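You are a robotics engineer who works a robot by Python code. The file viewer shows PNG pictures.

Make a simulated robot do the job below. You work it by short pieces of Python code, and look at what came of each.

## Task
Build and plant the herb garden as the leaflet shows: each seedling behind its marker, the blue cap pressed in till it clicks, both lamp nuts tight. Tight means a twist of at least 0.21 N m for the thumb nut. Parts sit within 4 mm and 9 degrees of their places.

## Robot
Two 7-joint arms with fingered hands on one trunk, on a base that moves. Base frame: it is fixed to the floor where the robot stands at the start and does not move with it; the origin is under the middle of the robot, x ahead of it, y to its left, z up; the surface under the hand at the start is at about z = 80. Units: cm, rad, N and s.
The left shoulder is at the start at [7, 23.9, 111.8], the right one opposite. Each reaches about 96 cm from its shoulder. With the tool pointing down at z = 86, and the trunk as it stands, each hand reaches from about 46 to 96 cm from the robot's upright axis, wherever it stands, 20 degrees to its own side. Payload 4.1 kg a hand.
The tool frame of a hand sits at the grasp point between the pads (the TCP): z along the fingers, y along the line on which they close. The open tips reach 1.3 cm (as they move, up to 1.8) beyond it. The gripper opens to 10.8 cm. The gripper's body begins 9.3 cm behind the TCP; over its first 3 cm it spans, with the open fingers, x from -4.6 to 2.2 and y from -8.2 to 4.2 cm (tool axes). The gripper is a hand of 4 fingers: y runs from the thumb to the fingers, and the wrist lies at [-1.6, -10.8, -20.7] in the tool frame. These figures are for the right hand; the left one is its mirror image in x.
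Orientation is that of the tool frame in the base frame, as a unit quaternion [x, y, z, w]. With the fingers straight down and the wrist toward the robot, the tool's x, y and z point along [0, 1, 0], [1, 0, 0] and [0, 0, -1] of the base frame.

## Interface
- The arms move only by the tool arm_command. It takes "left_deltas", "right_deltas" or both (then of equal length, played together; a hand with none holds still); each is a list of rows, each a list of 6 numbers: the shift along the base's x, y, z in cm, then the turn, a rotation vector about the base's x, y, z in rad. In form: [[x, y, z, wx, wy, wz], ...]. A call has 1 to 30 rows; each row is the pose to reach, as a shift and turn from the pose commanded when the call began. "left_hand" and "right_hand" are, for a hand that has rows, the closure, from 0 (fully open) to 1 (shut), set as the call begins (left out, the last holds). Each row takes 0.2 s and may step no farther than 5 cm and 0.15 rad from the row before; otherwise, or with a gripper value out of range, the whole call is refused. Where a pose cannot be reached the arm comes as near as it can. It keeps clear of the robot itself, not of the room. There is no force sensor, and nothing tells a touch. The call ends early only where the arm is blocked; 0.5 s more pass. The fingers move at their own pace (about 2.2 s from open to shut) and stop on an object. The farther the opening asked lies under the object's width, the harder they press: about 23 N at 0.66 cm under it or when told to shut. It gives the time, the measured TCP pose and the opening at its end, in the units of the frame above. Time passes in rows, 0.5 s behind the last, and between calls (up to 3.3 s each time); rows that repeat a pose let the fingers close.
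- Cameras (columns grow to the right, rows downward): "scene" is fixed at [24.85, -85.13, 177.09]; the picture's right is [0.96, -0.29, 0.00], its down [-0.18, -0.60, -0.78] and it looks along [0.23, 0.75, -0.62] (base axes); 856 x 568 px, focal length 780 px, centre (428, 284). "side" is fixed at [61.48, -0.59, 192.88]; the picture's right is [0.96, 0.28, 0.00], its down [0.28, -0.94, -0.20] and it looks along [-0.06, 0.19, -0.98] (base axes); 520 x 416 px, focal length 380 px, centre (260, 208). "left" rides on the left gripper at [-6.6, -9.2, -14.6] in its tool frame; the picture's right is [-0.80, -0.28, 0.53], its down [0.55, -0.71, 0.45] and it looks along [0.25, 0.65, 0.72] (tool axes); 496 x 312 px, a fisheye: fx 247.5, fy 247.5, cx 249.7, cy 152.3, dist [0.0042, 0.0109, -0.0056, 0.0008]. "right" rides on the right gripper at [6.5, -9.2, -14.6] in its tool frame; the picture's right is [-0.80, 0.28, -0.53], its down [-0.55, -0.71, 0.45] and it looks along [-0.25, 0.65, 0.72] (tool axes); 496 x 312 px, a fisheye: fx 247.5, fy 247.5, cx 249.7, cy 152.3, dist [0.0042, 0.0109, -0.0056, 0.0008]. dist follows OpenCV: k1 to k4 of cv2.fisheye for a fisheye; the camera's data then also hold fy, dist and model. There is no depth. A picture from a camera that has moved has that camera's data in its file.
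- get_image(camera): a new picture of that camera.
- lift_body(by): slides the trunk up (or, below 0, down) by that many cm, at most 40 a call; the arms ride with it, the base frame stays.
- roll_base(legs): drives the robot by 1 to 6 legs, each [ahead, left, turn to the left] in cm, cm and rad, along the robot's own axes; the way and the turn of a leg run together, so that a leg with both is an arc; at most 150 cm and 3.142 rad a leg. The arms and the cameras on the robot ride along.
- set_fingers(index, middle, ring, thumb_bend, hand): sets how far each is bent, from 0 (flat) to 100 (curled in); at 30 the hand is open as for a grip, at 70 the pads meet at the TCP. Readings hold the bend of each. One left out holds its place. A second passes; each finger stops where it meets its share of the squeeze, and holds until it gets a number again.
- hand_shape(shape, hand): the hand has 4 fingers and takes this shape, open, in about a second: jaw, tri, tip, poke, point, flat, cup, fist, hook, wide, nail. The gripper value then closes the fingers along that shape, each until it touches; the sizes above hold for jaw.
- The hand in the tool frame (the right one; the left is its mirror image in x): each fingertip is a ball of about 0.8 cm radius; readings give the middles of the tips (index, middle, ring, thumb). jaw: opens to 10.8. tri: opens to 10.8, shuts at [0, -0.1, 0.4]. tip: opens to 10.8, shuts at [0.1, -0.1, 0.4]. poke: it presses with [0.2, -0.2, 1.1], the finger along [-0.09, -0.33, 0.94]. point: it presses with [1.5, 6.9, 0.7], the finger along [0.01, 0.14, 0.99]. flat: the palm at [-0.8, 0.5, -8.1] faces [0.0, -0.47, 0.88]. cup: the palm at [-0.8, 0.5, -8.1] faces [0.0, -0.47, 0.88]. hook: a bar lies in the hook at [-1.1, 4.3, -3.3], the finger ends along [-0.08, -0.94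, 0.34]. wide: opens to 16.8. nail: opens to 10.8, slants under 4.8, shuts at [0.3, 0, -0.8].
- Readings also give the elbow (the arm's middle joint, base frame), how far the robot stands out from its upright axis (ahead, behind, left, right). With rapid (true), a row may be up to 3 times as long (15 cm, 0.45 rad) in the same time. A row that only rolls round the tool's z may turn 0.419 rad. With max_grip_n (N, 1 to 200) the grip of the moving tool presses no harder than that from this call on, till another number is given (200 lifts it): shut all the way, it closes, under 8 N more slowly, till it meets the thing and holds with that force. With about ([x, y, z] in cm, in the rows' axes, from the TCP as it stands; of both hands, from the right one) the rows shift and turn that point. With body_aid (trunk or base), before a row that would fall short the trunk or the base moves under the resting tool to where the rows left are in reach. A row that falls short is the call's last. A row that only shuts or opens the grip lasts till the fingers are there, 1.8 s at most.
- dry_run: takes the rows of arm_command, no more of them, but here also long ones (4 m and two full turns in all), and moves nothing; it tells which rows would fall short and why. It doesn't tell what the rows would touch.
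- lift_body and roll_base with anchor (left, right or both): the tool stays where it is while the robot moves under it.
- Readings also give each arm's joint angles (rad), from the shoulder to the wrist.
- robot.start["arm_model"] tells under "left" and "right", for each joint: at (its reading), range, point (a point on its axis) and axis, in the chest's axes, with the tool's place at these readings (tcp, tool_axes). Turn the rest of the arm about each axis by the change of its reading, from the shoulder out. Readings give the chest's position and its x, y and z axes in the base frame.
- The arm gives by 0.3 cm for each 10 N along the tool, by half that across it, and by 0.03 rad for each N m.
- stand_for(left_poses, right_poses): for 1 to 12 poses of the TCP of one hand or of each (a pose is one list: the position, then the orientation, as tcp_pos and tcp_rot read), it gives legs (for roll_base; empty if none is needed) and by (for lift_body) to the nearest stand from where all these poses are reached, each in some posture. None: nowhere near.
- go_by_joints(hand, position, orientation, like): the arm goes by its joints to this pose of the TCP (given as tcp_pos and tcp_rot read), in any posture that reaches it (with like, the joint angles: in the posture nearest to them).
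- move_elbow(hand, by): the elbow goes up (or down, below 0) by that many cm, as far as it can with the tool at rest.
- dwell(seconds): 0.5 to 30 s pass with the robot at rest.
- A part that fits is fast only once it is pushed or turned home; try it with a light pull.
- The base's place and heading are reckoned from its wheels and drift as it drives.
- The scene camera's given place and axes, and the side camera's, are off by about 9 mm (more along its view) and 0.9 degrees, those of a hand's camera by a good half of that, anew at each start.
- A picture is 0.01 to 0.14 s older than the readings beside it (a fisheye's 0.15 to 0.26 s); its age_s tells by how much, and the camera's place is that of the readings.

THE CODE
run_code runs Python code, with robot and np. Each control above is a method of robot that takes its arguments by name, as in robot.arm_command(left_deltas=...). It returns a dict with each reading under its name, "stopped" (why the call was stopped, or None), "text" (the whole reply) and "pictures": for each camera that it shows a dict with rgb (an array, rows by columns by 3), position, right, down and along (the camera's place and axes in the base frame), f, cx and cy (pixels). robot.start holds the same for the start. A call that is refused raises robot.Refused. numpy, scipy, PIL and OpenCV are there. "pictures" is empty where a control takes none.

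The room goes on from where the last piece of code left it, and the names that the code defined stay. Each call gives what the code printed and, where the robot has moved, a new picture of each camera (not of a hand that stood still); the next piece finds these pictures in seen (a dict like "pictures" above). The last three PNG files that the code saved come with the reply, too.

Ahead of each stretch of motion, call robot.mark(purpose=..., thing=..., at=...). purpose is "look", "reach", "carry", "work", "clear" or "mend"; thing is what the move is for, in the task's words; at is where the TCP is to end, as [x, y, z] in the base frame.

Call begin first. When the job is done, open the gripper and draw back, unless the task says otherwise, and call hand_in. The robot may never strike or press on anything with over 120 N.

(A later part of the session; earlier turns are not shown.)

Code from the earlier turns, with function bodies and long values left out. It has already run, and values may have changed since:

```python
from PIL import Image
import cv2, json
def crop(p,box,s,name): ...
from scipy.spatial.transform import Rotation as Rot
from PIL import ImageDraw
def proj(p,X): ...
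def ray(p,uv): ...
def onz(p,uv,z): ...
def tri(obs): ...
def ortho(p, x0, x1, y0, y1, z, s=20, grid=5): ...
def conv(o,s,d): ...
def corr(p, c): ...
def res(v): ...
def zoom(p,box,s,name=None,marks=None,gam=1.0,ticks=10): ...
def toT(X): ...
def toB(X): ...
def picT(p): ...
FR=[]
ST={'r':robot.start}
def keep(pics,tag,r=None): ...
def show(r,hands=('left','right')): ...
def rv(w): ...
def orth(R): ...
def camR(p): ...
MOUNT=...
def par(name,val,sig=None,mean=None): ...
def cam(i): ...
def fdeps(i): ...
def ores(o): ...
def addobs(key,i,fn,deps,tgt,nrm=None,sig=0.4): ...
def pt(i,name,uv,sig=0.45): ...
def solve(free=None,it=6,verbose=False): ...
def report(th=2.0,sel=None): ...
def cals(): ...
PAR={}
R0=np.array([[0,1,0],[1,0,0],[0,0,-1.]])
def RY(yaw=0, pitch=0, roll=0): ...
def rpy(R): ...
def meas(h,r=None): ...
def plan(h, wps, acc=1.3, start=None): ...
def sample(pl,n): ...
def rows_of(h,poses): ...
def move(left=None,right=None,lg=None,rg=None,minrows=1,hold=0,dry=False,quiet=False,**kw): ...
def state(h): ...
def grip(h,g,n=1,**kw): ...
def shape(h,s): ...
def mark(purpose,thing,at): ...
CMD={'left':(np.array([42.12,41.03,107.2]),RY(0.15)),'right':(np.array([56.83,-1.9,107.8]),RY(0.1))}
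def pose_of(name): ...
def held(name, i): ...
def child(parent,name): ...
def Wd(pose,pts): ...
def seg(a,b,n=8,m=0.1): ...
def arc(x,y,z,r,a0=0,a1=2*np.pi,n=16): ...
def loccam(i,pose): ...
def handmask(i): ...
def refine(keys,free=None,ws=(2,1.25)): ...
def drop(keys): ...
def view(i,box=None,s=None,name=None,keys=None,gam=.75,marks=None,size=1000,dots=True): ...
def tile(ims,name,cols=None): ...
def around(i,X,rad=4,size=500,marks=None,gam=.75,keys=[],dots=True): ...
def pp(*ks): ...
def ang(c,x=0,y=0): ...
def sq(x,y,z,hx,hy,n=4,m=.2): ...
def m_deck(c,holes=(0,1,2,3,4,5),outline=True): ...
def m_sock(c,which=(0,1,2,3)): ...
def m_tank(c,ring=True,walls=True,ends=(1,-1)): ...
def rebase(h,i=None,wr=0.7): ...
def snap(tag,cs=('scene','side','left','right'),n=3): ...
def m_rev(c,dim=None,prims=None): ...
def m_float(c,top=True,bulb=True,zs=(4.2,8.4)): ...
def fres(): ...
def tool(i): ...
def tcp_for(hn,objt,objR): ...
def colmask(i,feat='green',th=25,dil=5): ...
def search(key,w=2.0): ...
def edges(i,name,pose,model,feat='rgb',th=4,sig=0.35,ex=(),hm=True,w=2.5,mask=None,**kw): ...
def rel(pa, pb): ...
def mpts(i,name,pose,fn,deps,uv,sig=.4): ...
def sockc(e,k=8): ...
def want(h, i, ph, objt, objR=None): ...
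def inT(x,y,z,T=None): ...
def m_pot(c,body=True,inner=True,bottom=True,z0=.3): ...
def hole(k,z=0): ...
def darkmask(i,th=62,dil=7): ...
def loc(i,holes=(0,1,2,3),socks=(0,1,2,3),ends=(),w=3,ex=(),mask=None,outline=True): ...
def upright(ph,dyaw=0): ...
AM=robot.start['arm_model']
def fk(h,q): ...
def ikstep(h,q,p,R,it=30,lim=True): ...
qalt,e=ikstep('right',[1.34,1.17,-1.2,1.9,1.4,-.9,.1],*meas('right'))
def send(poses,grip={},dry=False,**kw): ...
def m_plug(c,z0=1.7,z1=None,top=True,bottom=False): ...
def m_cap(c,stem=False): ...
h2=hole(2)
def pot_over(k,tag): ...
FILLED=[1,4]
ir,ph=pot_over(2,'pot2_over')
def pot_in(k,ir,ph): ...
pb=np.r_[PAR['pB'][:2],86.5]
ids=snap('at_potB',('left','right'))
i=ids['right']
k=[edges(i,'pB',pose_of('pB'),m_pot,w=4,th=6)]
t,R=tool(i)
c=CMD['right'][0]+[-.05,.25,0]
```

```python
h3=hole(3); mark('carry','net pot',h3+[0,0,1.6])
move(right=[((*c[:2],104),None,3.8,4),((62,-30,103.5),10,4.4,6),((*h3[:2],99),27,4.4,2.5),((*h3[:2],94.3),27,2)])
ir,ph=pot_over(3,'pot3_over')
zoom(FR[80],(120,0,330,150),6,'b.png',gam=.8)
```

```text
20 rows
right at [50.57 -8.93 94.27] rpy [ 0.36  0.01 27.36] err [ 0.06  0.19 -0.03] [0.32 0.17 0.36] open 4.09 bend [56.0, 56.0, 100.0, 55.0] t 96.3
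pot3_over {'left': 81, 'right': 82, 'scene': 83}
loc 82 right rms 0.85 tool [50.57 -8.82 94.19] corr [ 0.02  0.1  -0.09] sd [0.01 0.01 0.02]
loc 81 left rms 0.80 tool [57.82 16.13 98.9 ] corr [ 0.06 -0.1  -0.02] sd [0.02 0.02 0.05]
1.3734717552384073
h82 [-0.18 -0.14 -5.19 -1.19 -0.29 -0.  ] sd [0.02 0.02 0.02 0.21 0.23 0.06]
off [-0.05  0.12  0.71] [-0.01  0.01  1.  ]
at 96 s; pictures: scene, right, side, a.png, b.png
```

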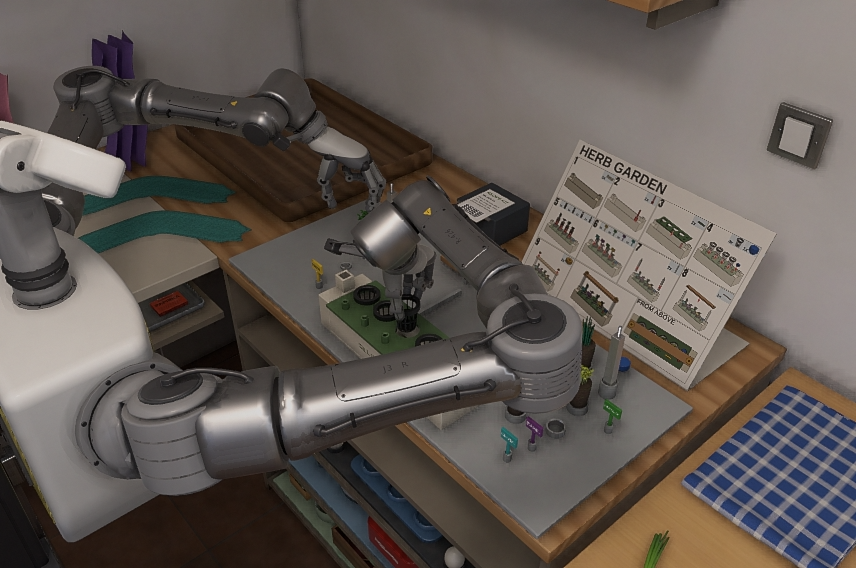

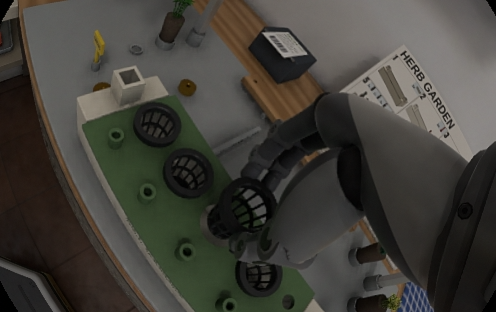

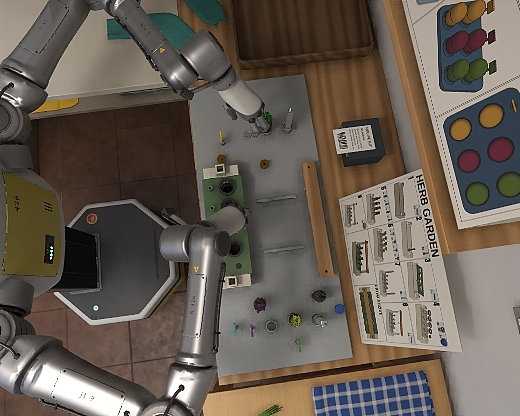

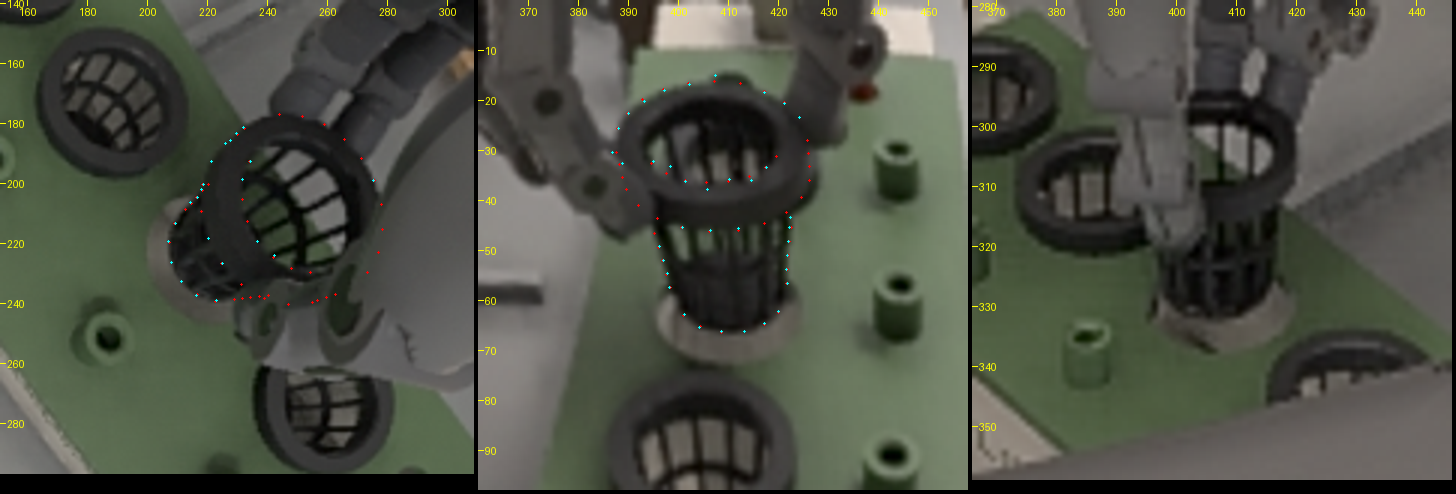

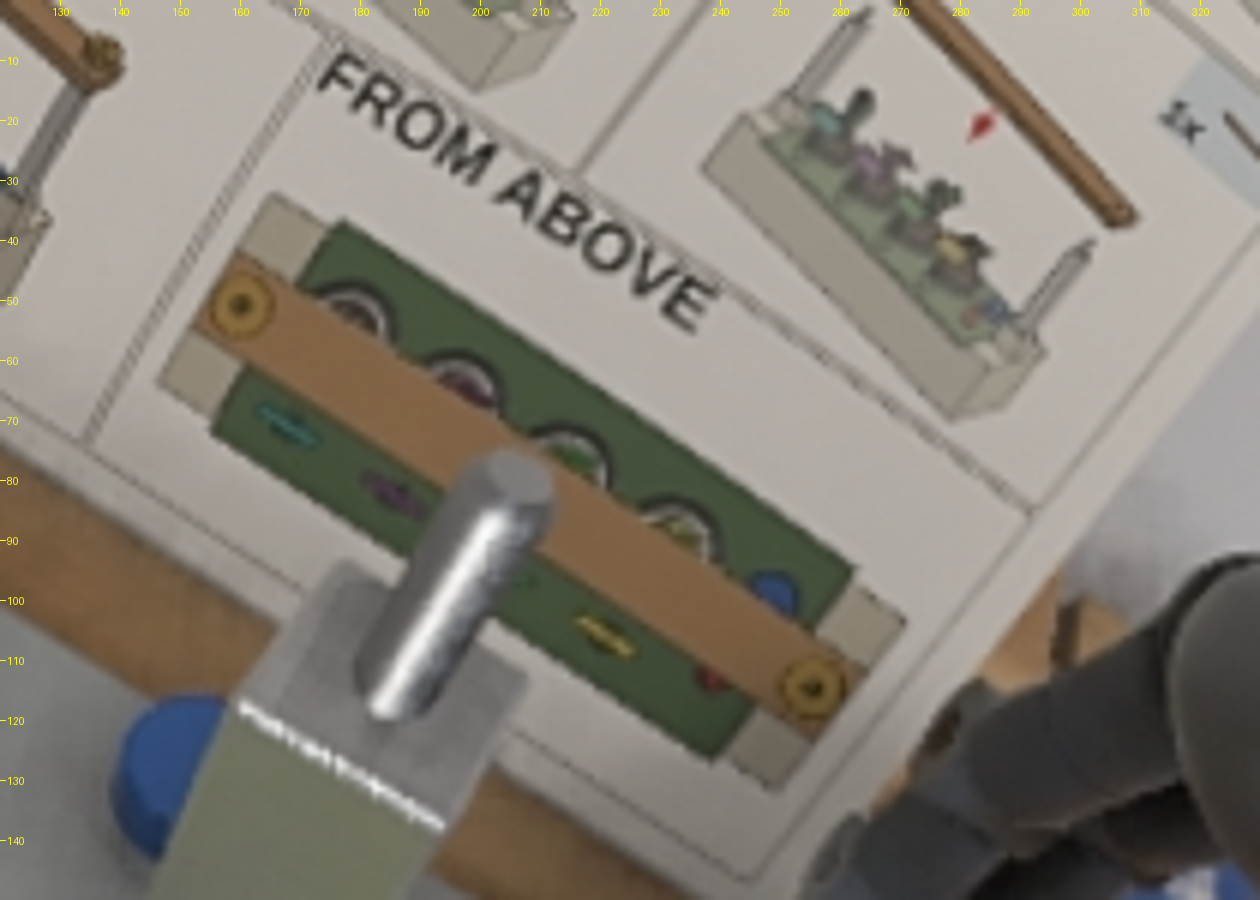

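```python
c=pot_in(3,ir,ph)
move(right=[((*c[:2],96),None,3,3),((52,-14,104),25)])
ids=snap('pots_done')
print(ST['r']['right_joint angles'],ST['r']['left_joint angles'])
zoom(cam(ids['right']),(40,60,330,312),4,'a.png',gam=.65,ticks=20)
```

```text
5 rows
right at [50.48 -9.13 89.72] rpy [ 0.94  0.09 26.74] err [-0.15  0.18 -0.22] [ 0.11 -0.15 -0.26] open 4.09 bend [56.0, 56.0, 100.0, 55.0] t 97.8
right at [50.5  -9.14 89.75] rpy [ 0.94  0.09 26.74] err [-0.13  0.17 -0.19] [ 0.11 -0.15 -0.26] open 5.37 bend [50.0, 50.0, 96.0, 49.0] t 99.3
  tips [[0.9, 3.42, 0.4], [-1.0, 3.48, 0.39], [-2.69, -0.69, -6.05], [-0.27, -3.47, 0.23]]
8 rows
right at [ 51.95 -13.77 103.89] rpy [ 0.33 -0.24 25.03] err [-0.05  0.23 -0.11] [ 0.41 -0.08  0.04] open 5.37 bend [50.0, 50.0, 95.0, 49.0] t 101.3
pots_done {'scene': 84, 'side': 85, 'left': 86, 'right': 87}
[1.59, 1.044, -1.168, 1.895, -1.773, 1.216, -2.3] [1.264, 1.307, -1.096, 2.075, 1.433, -0.97, 0.422]
at 101 s; pictures: scene, right, side, a.png
```

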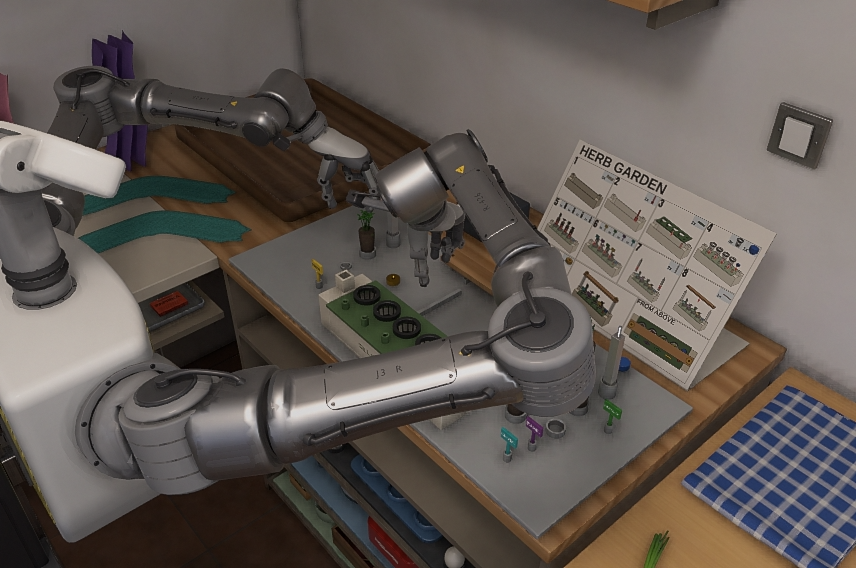

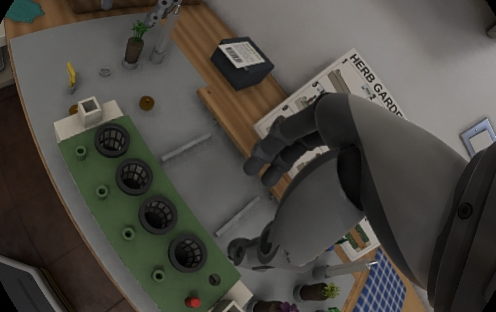

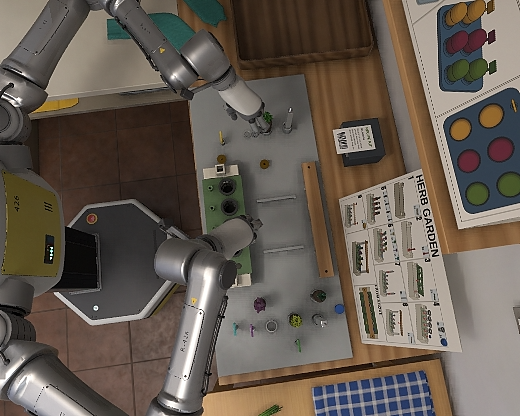

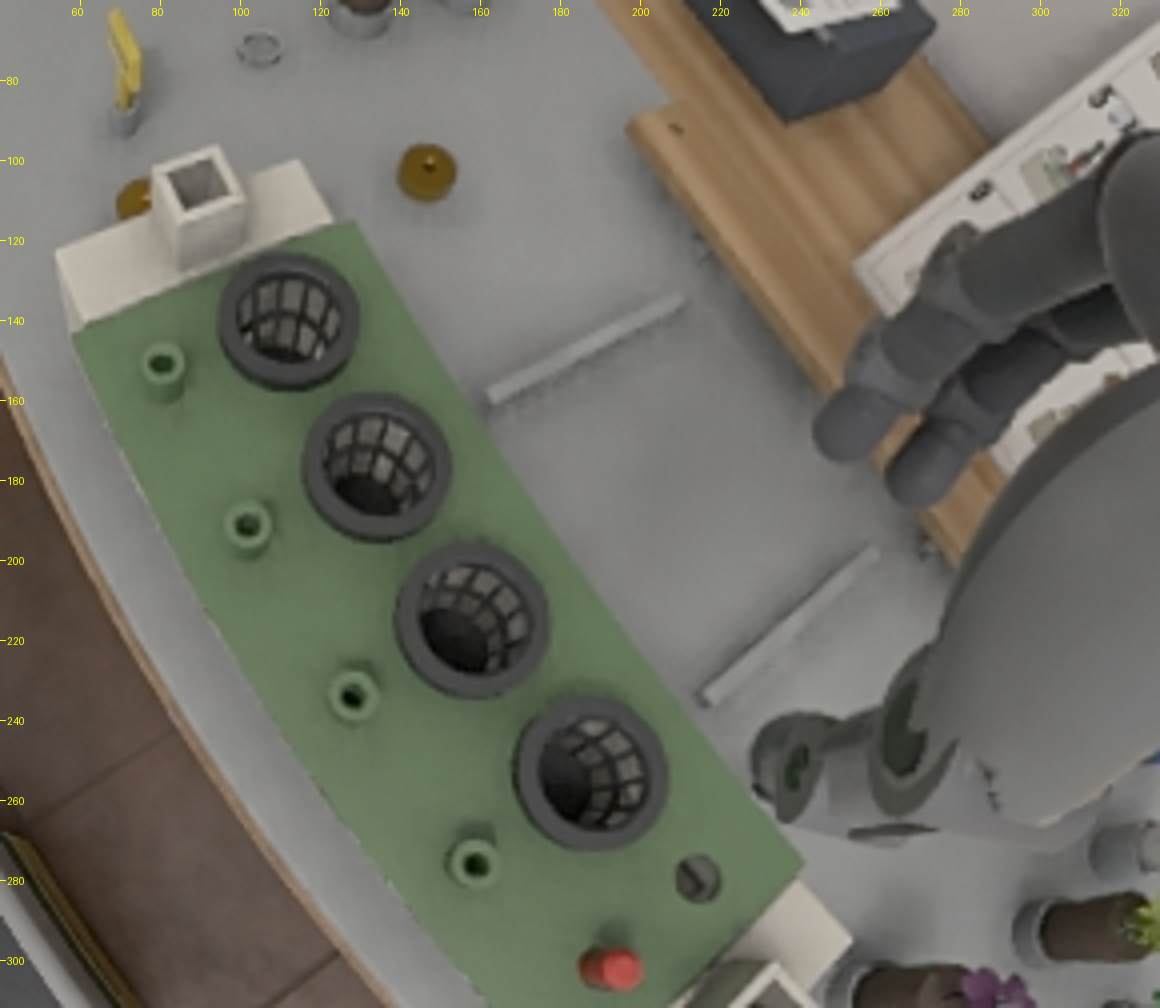

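```python
for nm,a,b in (('BR',(688,390),(362,343)),('TL',(579.5,139.5),(421.5,168.8)),('TR',(776.5,233.5),(462,352))): print(nm,tri([(cam(4),np.array(a)),(cam(7),np.array(b))]))
print(PAR['lfBL'],PAR['postR'])
q0=np.array(ST['r']['right_joint angles']); rg=np.array(AM['right']['range'])
for y in (50,55,60,65,70,75):
    q,e=ikstep('right',qalt,np.array([77.8,-35.3,83]),RY(y),it=100); t,R,P_,A=fk('right',q); print(y,q,'%.4f'%e,'elbow',P_[3],'wrist',P_[5])
for p,y in (((60,-30,106),45),((70,-36,106),60),((56,-22,106),35)):
    q1,e=ikstep('right',qalt,np.array(p),RY(y),it=100); print(p,q1,e)
    for s in np.linspace(0,1,9):
        t,R,P_,A=fk('right',q0+(q1-q0)*s); print('   ',t,'cam',t+R@MOUNT['right'][0],'wrist',P_[5],'z',R[:,2])
```

```text
BR (array([ 82.88, -45.53,  80.38]), [array([-0.4,  0. ]), array([0.2, 0.2])])
TL (array([ 97.93,  -4.  , 106.63]), [array([-0.4,  0. ]), array([0.3, 0.2])])
TR (array([ 97.73, -45.7 , 106.46]), [array([-0.2,  0. ]), array([0.1, 0.1])])
[83.64 -3.5  80.18] [ 71.19 -37.25  95.9 ]
50 [ 1.27  0.73 -1.14  0.81  1.85 -0.98 -0.7 ] 0.0000 elbow [ 38.11 -45.79 108.83] wrist [ 72.08 -44.62 103.7 ]
55 [ 1.29  0.68 -1.1   0.67  1.9  -1.06 -0.87] 0.0002 elbow [ 38.96 -43.74 108.9 ] wrist [ 72.91 -45.08 103.7 ]
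60 [ 1.34  0.54 -0.95  0.36  1.84 -1.21 -1.12] 0.0002 elbow [ 40.59 -38.54 109.38] wrist [ 73.78 -45.47 103.7 ]
65 [ 1.21  0.59 -0.67  0.64  1.57 -1.3  -1.03] 0.0328 elbow [ 38.98 -42.21 105.96] wrist [ 73.18 -45.19 103.7 ]
70 [ 1.41  0.43 -0.65  0.09  1.59 -1.38 -1.41] 0.0642 elbow [ 41.52 -34.09 111.56] wrist [ 73.17 -45.17 103.88]
75 [ 1.4   0.44 -0.65  0.14  1.59 -1.44 -1.45] 0.0986 elbow [ 41.41 -34.81 111.12] wrist [ 73.44 -45.15 104.03]
(60, -30, 106) [ 1.45  1.29 -1.12  1.91  1.69 -1.04  0.19] 5.4592257282356134e-05
    [ 51.72 -14.08 104.02] cam [ 40.62 -12.19 118.61] wrist [ 42.52 -20.31 124.63] z [ 0.    0.01 -1.  ]
    [ 44.72  -5.87 110.12] cam [ 40.41 -11.56 127.11] wrist [ 42.09 -21.71 127.16] z [-0.35  0.54 -0.77]
    [ 42.96  -1.62 121.58] cam [ 44.67 -14.66 134.48] wrist [ 42.72 -23.57 129.72] z [-0.44  0.88 -0.18]
    [ 48.04  -2.83 132.85] cam [ 51.28 -20.47 137.04] wrist [ 44.3  -25.91 131.79] z [-0.14  0.9   0.41]
    [ 57.71  -8.78 138.37] cam [ 56.57 -26.65 134.01] wrist [ 46.54 -28.63 132.95] z [0.41 0.63 0.66]
    [ 67.13 -16.96 135.57] cam [ 57.95 -30.99 127.93] wrist [ 49.   -31.53 132.94] z [0.89 0.25 0.39]
    [ 71.6  -24.29 126.09] cam [ 55.59 -32.7  122.58] wrist [ 51.23 -34.35 131.73] z [ 0.98 -0.04 -0.21]
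    [ 68.88 -28.71 114.57] cam [ 51.78 -32.55 120.25] wrist [ 52.81 -36.85 129.52] z [ 0.62 -0.11 -0.78]
    [ 60. -30. 106.] cam [ 48.92 -31.89 120.6 ] wrist [ 53.48 -38.78 126.7 ] z [ 0. -0. -1.]
(70, -36, 106) [ 1.48  1.06 -1.07  1.23  1.97 -1.27 -0.55] 6.758793148264886e-07
    [ 51.72 -14.08 104.02] cam [ 40.62 -12.19 118.61] wrist [ 42.52 -20.31 124.63] z [ 0.    0.01 -1.  ]
    [ 47.28  -4.93 111.86] cam [ 42.46 -11.39 128.43] wrist [ 44.35 -21.5  128.14] z [-0.33  0.56 -0.76]
    [ 49.31  -1.08 125.78] cam [ 48.96 -15.39 137.38] wrist [ 47.32 -23.69 131.53] z [-0.38  0.91 -0.14]
    [ 58.56  -5.23 138.67] cam [ 57.77 -23.47 141.15] wrist [ 51.14 -26.95 134.09] z [-0.06  0.87  0.49]
    [ 71.24 -16.09 143.63] cam [ 65.04 -32.59 138.26] wrist [ 55.31 -31.09 135.29] z [0.47 0.46 0.75]
    [ 81.4  -28.77 138.1 ] cam [ 68.05 -39.31 131.01] wrist [ 59.26 -35.64 134.87] z [ 0.88 -0.05  0.47]
    [ 84.51 -37.53 125.4 ] cam [ 66.7  -41.97 123.78] wrist [ 62.49 -40.01 132.95] z [ 0.92 -0.35 -0.17]
    [ 79.79 -39.44 112.57] cam [ 63.1  -41.59 120.07] wrist [ 64.75 -43.65 130.  ] z [ 0.57 -0.29 -0.77]
    [ 70. -36. 106.] cam [ 59.79 -40.69 120.6 ] wrist [ 65.98 -46.17 126.7 ] z [ 0. -0. -1.]
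(56, -22, 106) [ 1.47  1.21 -1.13  2.13  1.41 -1.12  0.72] 5.208923504085305e-07
    [ 51.72 -14.08 104.02] cam [ 40.62 -12.19 118.61] wrist [ 42.52 -20.31 124.63] z [ 0.    0.01 -1.  ]
    [ 43.94  -5.1  109.71] cam [ 39.64 -10.84 126.69] wrist [ 41.17 -21.01 126.67] z [-0.34  0.55 -0.76]
    [ 40.68  -0.18 120.41] cam [ 42.96 -13.09 133.35] wrist [ 40.77 -22.04 128.78] z [-0.44  0.88 -0.17]
    [ 43.89  -0.06 130.94] cam [ 48.43 -17.44 135.04] wrist [ 41.29 -23.32 130.56] z [-0.15  0.9   0.41]
    [ 51.86  -3.75 136.21] cam [ 52.31 -21.58 131.56] wrist [ 42.54 -24.75 131.66] z [0.41 0.67 0.62]
    [ 60.24  -9.26 133.95] cam [ 52.33 -23.87 125.99] wrist [ 44.21 -26.19 131.85] z [0.88 0.35 0.32]
    [ 64.73 -14.66 125.6 ] cam [ 49.32 -24.08 121.95] wrist [ 45.94 -27.54 131.01] z [ 0.96  0.1  -0.28]
    [ 63.14 -18.92 114.98] cam [ 46.13 -23.07 120.7 ] wrist [ 47.34 -28.67 129.22] z [ 0.59 -0.01 -0.81]
    [ 56. -22. 106.] cam [ 44.76 -21.94 120.6 ] wrist [ 48.05 -29.52 126.69] z [-0. -0. -1.]
at 101 s; pictures: none, as the robot has not moved
```

```python
def toolplane(si,hi,x0,s=24,box=(-20,10,-26,3)):
    t,R=tool(hi); y0,y1,z0,z1=box
    ys=y0+(np.arange(int((y1-y0)*s))+.5)/s; zs=z0+(np.arange(int((z1-z0)*s))+.5)/s
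    Y,Z=np.meshgrid(ys,zs); X=t+np.stack([np.full_like(Y,x0),Y,Z],-1)@R.T; p=cam(si); uv=proj(p,X)-.5
    im=cv2.remap((255*(p['rgb']/255.)**.7).astype('u1'),uv[...,0].astype('f4'),uv[...,1].astype('f4'),cv2.INTER_CUBIC); im=Image.fromarray(im); d=ImageDraw.Draw(im)
    for y in range(y0,y1,2):
        d.text(((y-y0)*s-5,2),str(y),fill=(255,255,0))
        for z in range(z0,z1,2): u,v=(y-y0)*s,(z-z0)*s; d.ellipse([u-1,v-1,u+1,v+1],fill=(255,0,0))
    for z in range(z0,z1,2): d.text((2,(z-z0)*s-5),str(z),fill=(255,255,0))
    print('view dir in tool',(t-p['position'])@R/np.linalg.norm(t-p['position']))
    return im
tile([toolplane(84,86,1.6),toolplane(63,61,1.6),toolplane(85,86,1.6) if False else toolplane(57,59,1.6),toolplane(40,39,1.6)],'a.png',2)
zoom(FR[84],(230,60,420,230),6,'b.png',gam=.7)
zoom(FR[84],(330,110,560,320),5,'c.png',gam=.7)
```

```text
view dir in tool [ 0.85 -0.09  0.52]
view dir in tool [0.8  0.06 0.59]
view dir in tool [0.69 0.47 0.55]
view dir in tool [0.54 0.53 0.65]
at 101 s; pictures: a.png, b.png, c.png
```

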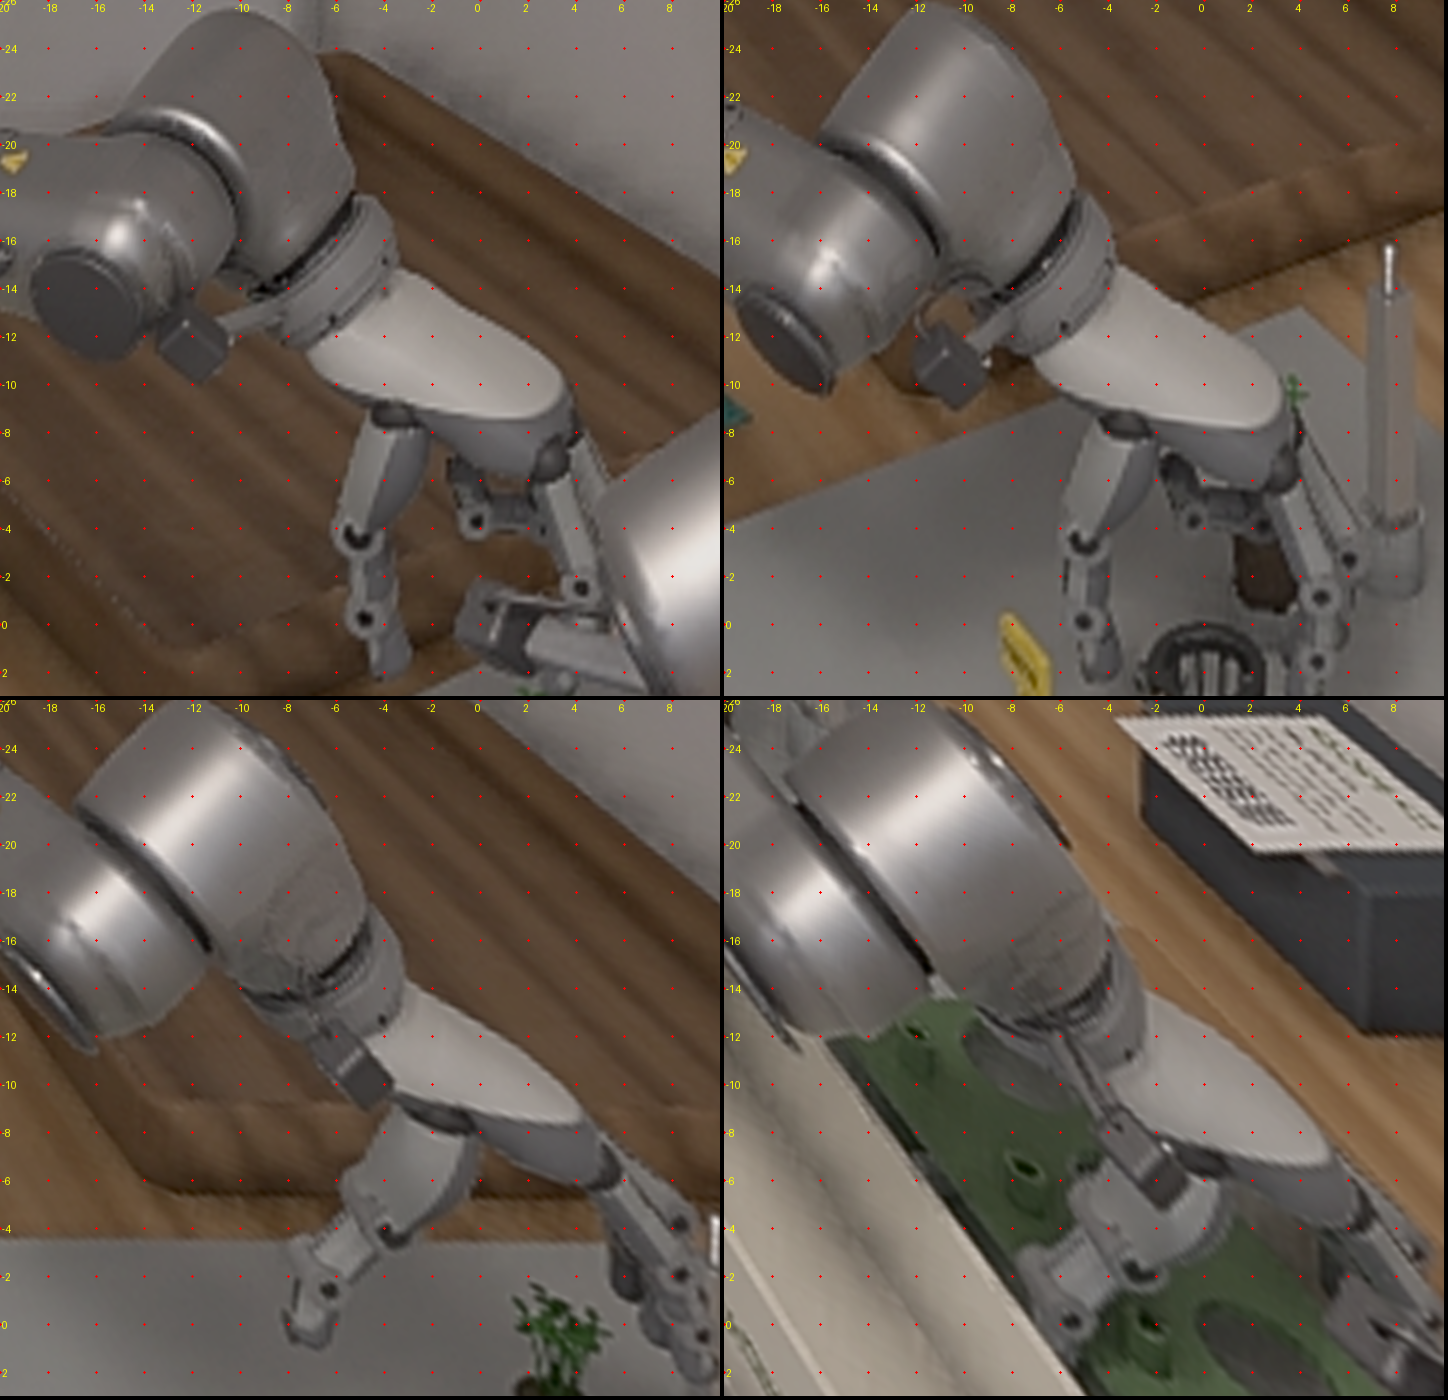

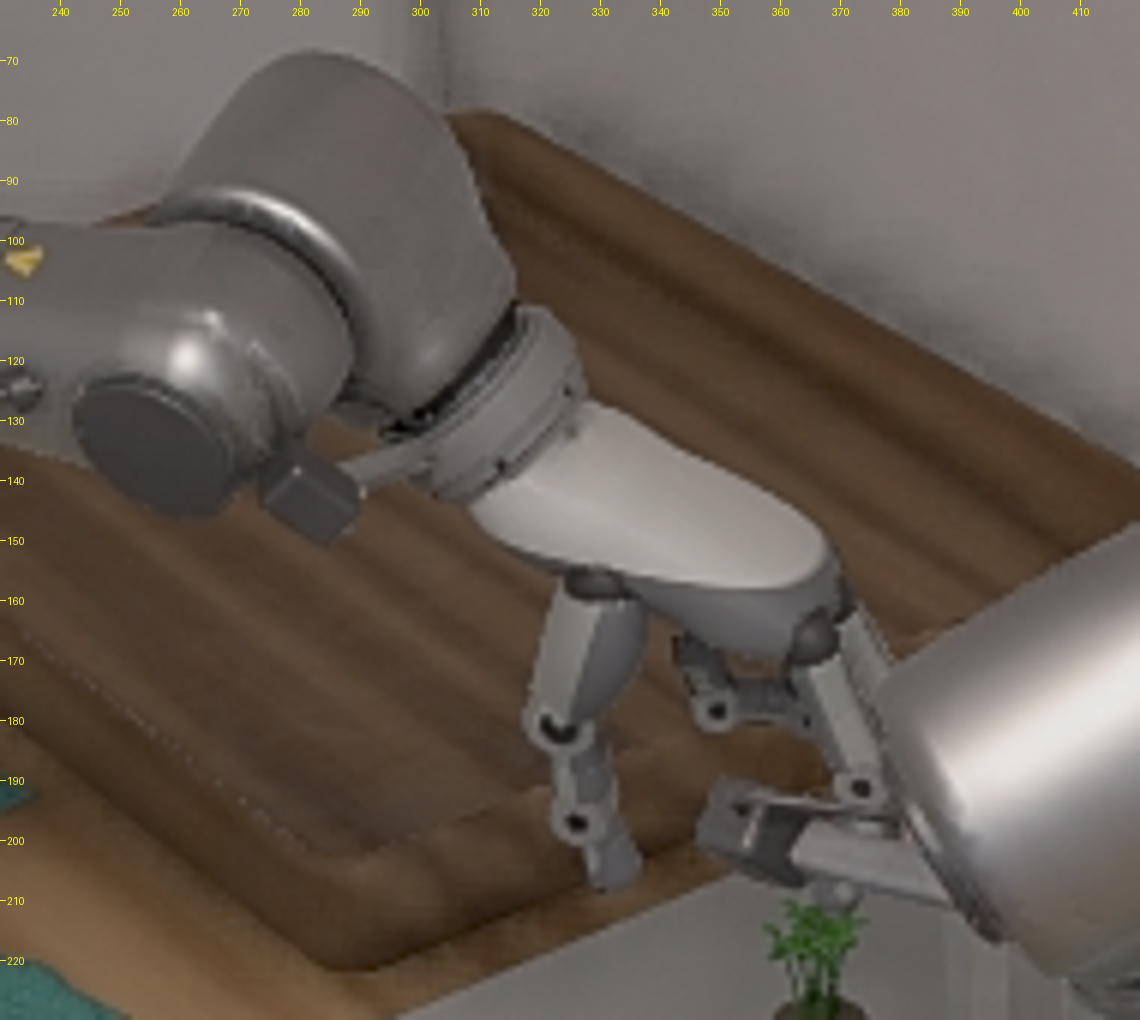

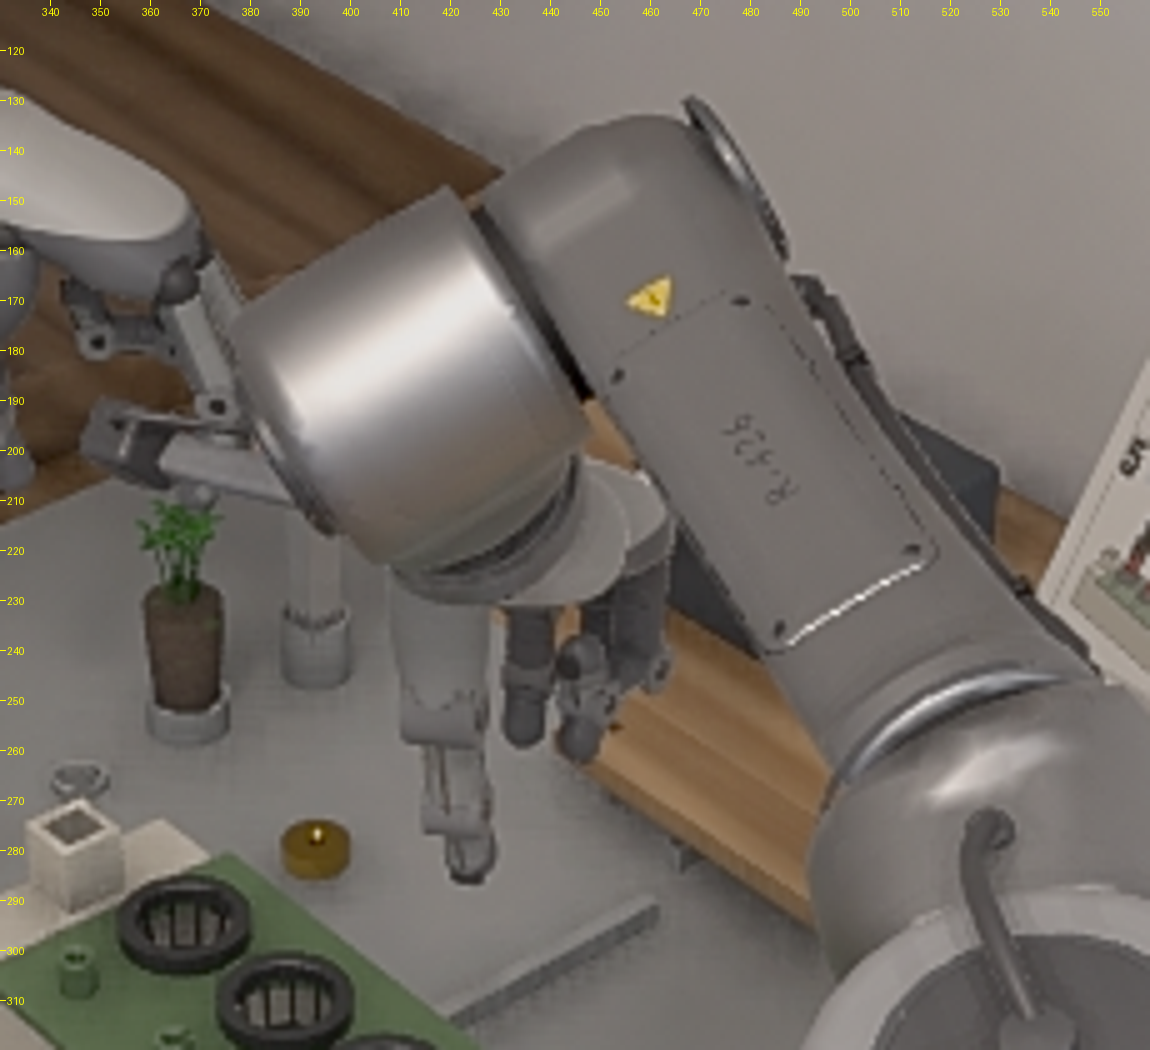

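```python
def caps(a,b,r0,r1=None,n=6):
    r1=r0 if r1 is None else r1
    return [(*(np.array(a,float)+(np.array(b,float)-a)*s),r0+(r1-r0)*s) for s in np.linspace(0,1,n)]
def hand_model(yf,yt,side=1,zf=.45):
    S=[]; ax=np.array([0,.607,.795]); e1=np.array([1.,0,0]); e2=np.array([0,-.795,.607]); c=np.array([-1.6,-5.9,-14.3])
    for d,r in ((.4,3.2),(1.6,3.2),(3,3.3),(5,3.9),(8,4.5)):
        for a in np.linspace(0,2*np.pi,28,endpoint=False): S.append((*(c-ax*d+r*(np.cos(a)*e1+np.sin(a)*e2)),.45))
    for x in (-2.7,-1.3,.1): S+=caps((x,-5.7,-12.9),(x,-3.5,-10.8),2.0)+caps((x*1.2+.3,-3,-10.8),(x*1.2+.3,2,-9),1.9)
    S+=caps((-1,-3,-8),(-.5,-4.9,-4.3),1.7,1.15)+caps((-.5,-4.9,-4.3),(-.2,yt-1.0,-.9),1.1,1.0)+caps((-.2,yt-1,-.9),(-.2,yt-.1,.55),1.0,.8,3)
    for x in (.95,-.95):
        pip=(x*1.3+.1,2.6+.45*yf,-3.0); dip=(x*1.1,yf+1.1,zf-1.1)
        S+=caps((x*1.3,3,-8),pip,1.1,1.0)+caps(pip,dip,1,.9,3)+caps(dip,(x,yf,zf+.1),.9,.8,3)
    S+=caps((-3.3,2.6,-8.5),(-3,3,-4.6),1.1,1.0)+caps((-3,3,-4.6),(-2.8,0,-4.6),1,.95,4)
    S+=caps((1.5,-7.7,-14.9),(6.5,-10.3,-16.2),.85)+[(7.1,-10.8,-16.4,2.0)]
    S=np.array(S); S[:,0]*=side; return S
def d_box(X,c,h): q=np.abs(X-c)-h; return np.linalg.norm(np.maximum(q,0),axis=1)+np.minimum(q.max(1),0)
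def d_cyl(X,xy,r,z0,z1):
    a=np.hypot(*(X[:,:2]-xy).T)-r; b=np.abs(X[:,2]-(z0+z1)/2)-(z1-z0)/2; return np.hypot(np.maximum(a,0),np.maximum(b,0))+np.minimum(np.maximum(a,b),0)
OB={'postR':lambda X:np.minimum(d_box(X,[71.2,-37.25,87.5],[.8,.8,6.5]),d_cyl(X,[71.2,-37.25],.3,90,96)),
    'chives':lambda X:np.minimum(d_cyl(X,PAR['chives'][:2],1.7,81,87.3),d_cyl(X,PAR['chives'][:2],1.4,81,93.5)),
    'thyme':lambda X:d_cyl(X,PAR['thyme'][:2],2.0,81,90.5),
    'leaflet':lambda X:(83.1+(X[:,2]-80.3)*.565-X[:,0])*.87}
def clear(S,t,R,ob=None):
    X=t+S[:,:3]@R.T; return {k:round(float((f(X)-S[:,3]).min()),1) for k,f in (ob or OB).items()}
def RL(yaw,fwd=0,right=0): return Rot.from_euler('z',yaw,degrees=True).as_matrix()@rv([np.radians(right),np.radians(fwd),0])@R0
capc=np.array([77.8,-35.3,82.45]); out=[]
for yf,zf in ((1.7,.45),(.7,.45),(-.2,-.1)):
  for fw in (0,5,10):
    for ri in (0,8):
      for y in (-15,0,12,24):
        R=RL(y,fw,ri); g=np.array([0,yf-1.7,(zf+.55)/2]); t=capc-R@g
        q,e=ikstep('right',[1.3,.8,-1.1,1.0,-1.3,1.0,-2.6],t,R,it=60,lim=False)
        c=clear(hand_model(yf-.0,yf-3.9,1,zf),t,R); out.append((min(c.values()),yf,fw,ri,y,c,round(q[6],2),round(q[3],2),e<1e-3))
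for o in sorted(out,key=lambda o:-o[0])[:30]: print(o)
print([o for o in out if o[1]==1.7 and o[2]==0 and o[3]==0])
```

```text
(1.8, 0.7, 5, 8, 24, {'postR': 1.8, 'chives': 4.1, 'thyme': 7.5, 'leaflet': 2.0}, np.float64(-3.79), np.float64(0.27), np.True_)
(1.8, 0.7, 10, 8, 12, {'postR': 1.8, 'chives': 3.5, 'thyme': 7.4, 'leaflet': 1.8}, np.float64(-3.52), np.float64(0.25), np.True_)
(1.6, 0.7, 10, 0, 24, {'postR': 1.6, 'chives': 3.5, 'thyme': 7.6, 'leaflet': 1.9}, np.float64(-3.71), np.float64(0.29), np.True_)
(1.5, 1.7, 10, 8, 24, {'postR': 1.5, 'chives': 4.1, 'thyme': 7.1, 'leaflet': 2.3}, np.float64(-3.87), np.float64(0.05), np.True_)
(1.5, 0.7, 10, 8, 24, {'postR': 2.3, 'chives': 4.1, 'thyme': 7.8, 'leaflet': 1.5}, np.float64(-3.82), np.float64(0.13), np.False_)
(1.5, -0.2, 10, 0, 0, {'postR': 1.5, 'chives': 2.7, 'thyme': 7.3, 'leaflet': 1.6}, np.float64(-3.12), np.float64(0.37), np.True_)
(1.5, -0.2, 10, 8, 0, {'postR': 1.5, 'chives': 2.9, 'thyme': 7.3, 'leaflet': 1.5}, np.float64(-3.22), np.float64(0.32), np.True_)
(1.3, -0.2, 5, 8, 12, {'postR': 1.3, 'chives': 3.4, 'thyme': 7.3, 'leaflet': 1.4}, np.float64(-3.46), np.float64(0.39), np.True_)
(1.2, 0.7, 10, 0, 12, {'postR': 1.2, 'chives': 3.2, 'thyme': 7.2, 'leaflet': 2.0}, np.float64(-3.37), np.float64(0.42), np.True_)
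(1.2, -0.2, 0, 8, 24, {'postR': 1.2, 'chives': 4.0, 'thyme': 7.5, 'leaflet': 1.6}, np.float64(-3.77), np.float64(0.39), np.True_)
(1.2, -0.2, 10, 0, 12, {'postR': 1.8, 'chives': 3.3, 'thyme': 7.4, 'leaflet': 1.2}, np.float64(-3.45), np.float64(0.29), np.True_)
(1.1, 1.7, 5, 8, 24, {'postR': 1.1, 'chives': 4.1, 'thyme': 6.7, 'leaflet': 2.4}, np.float64(-3.72), np.float64(0.4), np.True_)
(1.1, 1.7, 10, 0, 24, {'postR': 1.1, 'chives': 3.2, 'thyme': 6.7, 'leaflet': 2.4}, np.float64(-3.63), np.float64(0.42), np.True_)
(1.1, -0.2, 5, 0, 24, {'postR': 1.1, 'chives': 3.3, 'thyme': 7.5, 'leaflet': 1.5}, np.float64(-3.67), np.float64(0.41), np.True_)
(1.1, -0.2, 5, 8, 24, {'postR': 2.1, 'chives': 4.1, 'thyme': 7.6, 'leaflet': 1.1}, np.float64(-3.95), np.float64(-0.01), np.True_)
(1.1, -0.2, 10, 0, -15, {'postR': 1.1, 'chives': 2.1, 'thyme': 7.5, 'leaflet': 1.4}, np.float64(-2.76), np.float64(0.42), np.True_)
(1.0, 1.7, 10, 8, 12, {'postR': 1.0, 'chives': 3.5, 'thyme': 6.5, 'leaflet': 2.3}, np.float64(-3.43), np.float64(0.4), np.True_)
(1.0, 0.7, 10, 8, 0, {'postR': 1.0, 'chives': 2.9, 'thyme': 7.1, 'leaflet': 2.1}, np.float64(-3.14), np.float64(0.44), np.True_)
(1.0, -0.2, 10, 0, 24, {'postR': 2.1, 'chives': 3.6, 'thyme': 7.6, 'leaflet': 1.0}, np.float64(-3.83), np.float64(0.08), np.True_)
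(0.9, 0.7, 0, 8, 24, {'postR': 0.9, 'chives': 4.1, 'thyme': 7.1, 'leaflet': 2.5}, np.float64(-3.72), np.float64(0.48), np.True_)
(0.9, 0.7, 10, 0, 0, {'postR': 0.9, 'chives': 2.7, 'thyme': 7.1, 'leaflet': 2.1}, np.float64(-3.05), np.float64(0.49), np.True_)
(0.9, -0.2, 10, 8, 12, {'postR': 2.0, 'chives': 3.5, 'thyme': 7.4, 'leaflet': 0.9}, np.float64(-3.79), np.float64(-0.19), np.False_)
(0.8, 0.7, 5, 8, 12, {'postR': 0.8, 'chives': 3.4, 'thyme': 7.0, 'leaflet': 2.3}, np.float64(-3.4), np.float64(0.5), np.True_)
(0.7, 0.7, 10, 0, -15, {'postR': 0.7, 'chives': 2.1, 'thyme': 7.1, 'leaflet': 2.0}, np.float64(-2.69), np.float64(0.52), np.True_)
(0.7, -0.2, 10, 8, -15, {'postR': 0.7, 'chives': 2.2, 'thyme': 7.4, 'leaflet': 1.6}, np.float64(-2.77), np.float64(0.48), np.True_)
(0.6, 1.7, 10, 0, 12, {'postR': 0.6, 'chives': 2.8, 'thyme': 6.3, 'leaflet': 2.4}, np.float64(-3.3), np.float64(0.52), np.True_)
(0.6, -0.2, 5, 0, 12, {'postR': 0.6, 'chives': 2.9, 'thyme': 7.3, 'leaflet': 1.8}, np.float64(-3.32), np.float64(0.52), np.True_)
(0.6, -0.2, 10, 8, 24, {'postR': 2.3, 'chives': 4.1, 'thyme': 7.7, 'leaflet': 0.6}, np.float64(-3.83), np.float64(0.09), np.False_)
(0.5, 1.7, 10, 0, -15, {'postR': 0.5, 'chives': 1.5, 'thyme': 6.2, 'leaflet': 2.4}, np.float64(-2.62), np.float64(0.62), np.True_)
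(0.5, 1.7, 10, 0, 0, {'postR': 0.5, 'chives': 2.4, 'thyme': 6.1, 'leaflet': 2.5}, np.float64(-2.99), np.float64(0.59), np.True_)
[(-1.4, 1.7, 0, 0, -15, {'postR': -1.4, 'chives': 0.4, 'thyme': 5.3, 'leaflet': 2.7}, np.float64(-2.33), np.float64(0.89), np.True_), (-1.2, 1.7, 0, 0, 0, {'postR': -1.2, 'chives': 1.3, 'thyme': 5.2, 'leaflet': 2.9}, np.float64(-2.75), np.float64(0.87), np.True_), (-1.0, 1.7, 0, 0, 12, {'postR': -1.0, 'chives': 2.1, 'thyme': 5.4, 'leaflet': 2.8}, np.float64(-3.14), np.float64(0.81), np.True_), (-0.9, 1.7, 0, 0, 24, {'postR': -0.9, 'chives': 2.7, 'thyme': 5.9, 'leaflet': 2.7}, np.float64(-3.54), np.float64(0.71), np.True_)]
at 101 s; pictures: none, as the robot has not moved
```

```python
for y in (40,45,50,55,60,65,70,80):
    R=RL(y); t=np.array([77.8,-35.3,83.0]); print(y,clear(hand_model(2.5,-2.6),t,R),[ (db,round(ikstep('right',qalt,t-[db,0,0],R,it=80)[0][3],2), ikstep('right',qalt,t-[db,0,0],R,it=80)[1]<1e-3) for db in (0,3)])
rg=np.array(AM['right']['range'])
def yawscan(h,q0,p,db=0,ys=(-90,-60,-45,-30,-15,0,15,30,45,60,90,120)):
    rg=np.array(AM[h]['range']); o=[]; p=np.array(p,float)-[db,0,0]
    qs,e=ikstep(h,q0,p,RY(20 if h=='right' else -20),it=60)
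    for y in ys:
        q,e=ikstep(h,qs,p,RY(y),it=80); o.append('%d:%s'%(y,'ok' if e<2e-3 else '--'))
    return ' '.join(o)
for db in (0,3):
    print('base +',db)
    for nm,p in dict(caphole=(51.2,-19.9,90),m1=(45.8,2.5,94),m3=(45.7,-9,94),m4=(45.6,-15,94),h1=(50.7,2.5,91),teal=(48,-36.5,87),postR=(49,-23.9,101),nutR=(49,-23.9,105)).items(): print(' R',nm,yawscan('right',qalt,p,db))
    for nm,p in dict(m4=(45.6,-15,94),h3=(50.5,-9,91),yel=(50.3,19,87),nut2=(49.7,13.2,83),nutL=(49.3,7.3,105),nutR=(49,-23.9,105)).items(): print(' L',nm,yawscan('left',ST['r']['left_joint angles'],p,db,ys=(-120,-90,-60,-45,-30,-15,0,15,30,45,60)))
```

```text
40 {'postR': 0.3, 'chives': 3.4, 'thyme': 6.9, 'leaflet': 2.4} [(0, np.float64(0.99), np.True_), (3, np.float64(1.22), np.True_)]
45 {'postR': 0.6, 'chives': 3.5, 'thyme': 6.9, 'leaflet': 2.5} [(0, np.float64(0.91), np.True_), (3, np.float64(1.16), np.True_)]
50 {'postR': 1.0, 'chives': 3.5, 'thyme': 6.9, 'leaflet': 2.6} [(0, np.float64(0.81), np.True_), (3, np.float64(1.09), np.True_)]
55 {'postR': 1.3, 'chives': 3.5, 'thyme': 7.1, 'leaflet': 2.8} [(0, np.float64(0.67), np.True_), (3, np.float64(1.01), np.True_)]
60 {'postR': 1.7, 'chives': 3.4, 'thyme': 7.4, 'leaflet': 3.0} [(0, np.float64(0.36), np.True_), (3, np.float64(0.92), np.True_)]
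65 {'postR': 2.1, 'chives': 3.3, 'thyme': 7.8, 'leaflet': 3.2} [(0, np.float64(0.64), np.False_), (3, np.float64(0.81), np.True_)]
70 {'postR': 2.5, 'chives': 3.0, 'thyme': 8.3, 'leaflet': 3.3} [(0, np.float64(0.09), np.False_), (3, np.float64(0.68), np.True_)]
80 {'postR': 3.0, 'chives': 2.4, 'thyme': 9.0, 'leaflet': 3.7} [(0, np.float64(0.19), np.False_), (3, np.float64(0.26), np.False_)]
base + 0
 R caphole -90:-- -60:ok -45:ok -30:ok -15:ok 0:ok 15:ok 30:ok 45:ok 60:ok 90:ok 120:ok
 R m1 -90:ok -60:ok -45:ok -30:ok -15:ok 0:ok 15:ok 30:ok 45:ok 60:ok 90:ok 120:ok
 R m3 -90:ok -60:ok -45:ok -30:ok -15:ok 0:ok 15:ok 30:ok 45:ok 60:ok 90:ok 120:ok
 R m4 -90:ok -60:ok -45:ok -30:ok -15:ok 0:ok 15:ok 30:ok 45:ok 60:ok 90:ok 120:ok
 R h1 -90:-- -60:ok -45:ok -30:ok -15:ok 0:ok 15:ok 30:ok 45:ok 60:ok 90:ok 120:ok
 R teal -90:ok -60:ok -45:ok -30:ok -15:ok 0:ok 15:ok 30:ok 45:ok 60:ok 90:ok 120:ok
 R postR -90:-- -60:ok -45:ok -30:ok -15:ok 0:ok 15:ok 30:ok 45:ok 60:ok 90:ok 120:ok
 R nutR -90:-- -60:ok -45:ok -30:ok -15:ok 0:ok 15:ok 30:ok 45:ok 60:ok 90:ok 120:ok
 L m4 -120:ok -90:ok -60:ok -45:ok -30:ok -15:ok 0:ok 15:ok 30:ok 45:ok 60:ok
 L h3 -120:ok -90:ok -60:ok -45:ok -30:ok -15:ok 0:ok 15:ok 30:ok 45:ok 60:ok
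 L yel -120:ok -90:ok -60:ok -45:ok -30:ok -15:ok 0:ok 15:ok 30:ok 45:ok 60:ok
 L nut2 -120:ok -90:ok -60:ok -45:ok -30:ok -15:ok 0:ok 15:ok 30:ok 45:ok 60:ok
 L nutL -120:ok -90:ok -60:ok -45:ok -30:ok -15:ok 0:ok 15:ok 30:ok 45:ok 60:ok
 L nutR -120:ok -90:ok -60:ok -45:ok -30:ok -15:ok 0:ok 15:ok 30:ok 45:ok 60:ok
base + 3
 R caphole -90:-- -60:ok -45:ok -30:ok -15:ok 0:ok 15:ok 30:ok 45:ok 60:ok 90:ok 120:ok
 R m1 -90:ok -60:-- -45:ok -30:ok -15:ok 0:ok 15:ok 30:ok 45:ok 60:ok 90:ok 120:ok
 R m3 -90:ok -60:-- -45:ok -30:ok -15:ok 0:ok 15:ok 30:ok 45:ok 60:ok 90:ok 120:ok
 R m4 -90:ok -60:-- -45:ok -30:ok -15:-- 0:-- 15:-- 30:-- 45:-- 60:ok 90:ok 120:ok
 R h1 -90:ok -60:ok -45:ok -30:ok -15:ok 0:ok 15:ok 30:ok 45:ok 60:ok 90:ok 120:ok
 R teal -90:-- -60:ok -45:ok -30:-- -15:-- 0:ok 15:ok 30:ok 45:ok 60:ok 90:ok 120:ok
 R postR -90:-- -60:ok -45:ok -30:ok -15:-- 0:-- 15:-- 30:ok 45:ok 60:ok 90:ok 120:ok
 R nutR -90:-- -60:ok -45:ok -30:ok -15:-- 0:-- 15:ok 30:ok 45:ok 60:ok 90:ok 120:ok
 L m4 -120:ok -90:ok -60:ok -45:ok -30:ok -15:ok 0:ok 15:ok 30:ok 45:ok 60:--
 L h3 -120:ok -90:ok -60:ok -45:ok -30:ok -15:ok 0:ok 15:ok 30:ok 45:ok 60:ok
 L yel -120:ok -90:ok -60:ok -45:ok -30:ok -15:ok 0:ok 15:ok 30:ok 45:ok 60:ok
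 L nut2 -120:ok -90:ok -60:ok -45:ok -30:ok -15:ok 0:ok 15:ok 30:ok 45:ok 60:ok
 L nutL -120:ok -90:ok -60:ok -45:ok -30:ok -15:ok 0:ok 15:ok 30:ok 45:ok 60:ok
 L nutR -120:ok -90:ok -60:ok -45:ok -30:ok -15:ok 0:ok 15:ok 30:ok 45:ok 60:ok
at 101 s; pictures: none, as the robot has not moved
```

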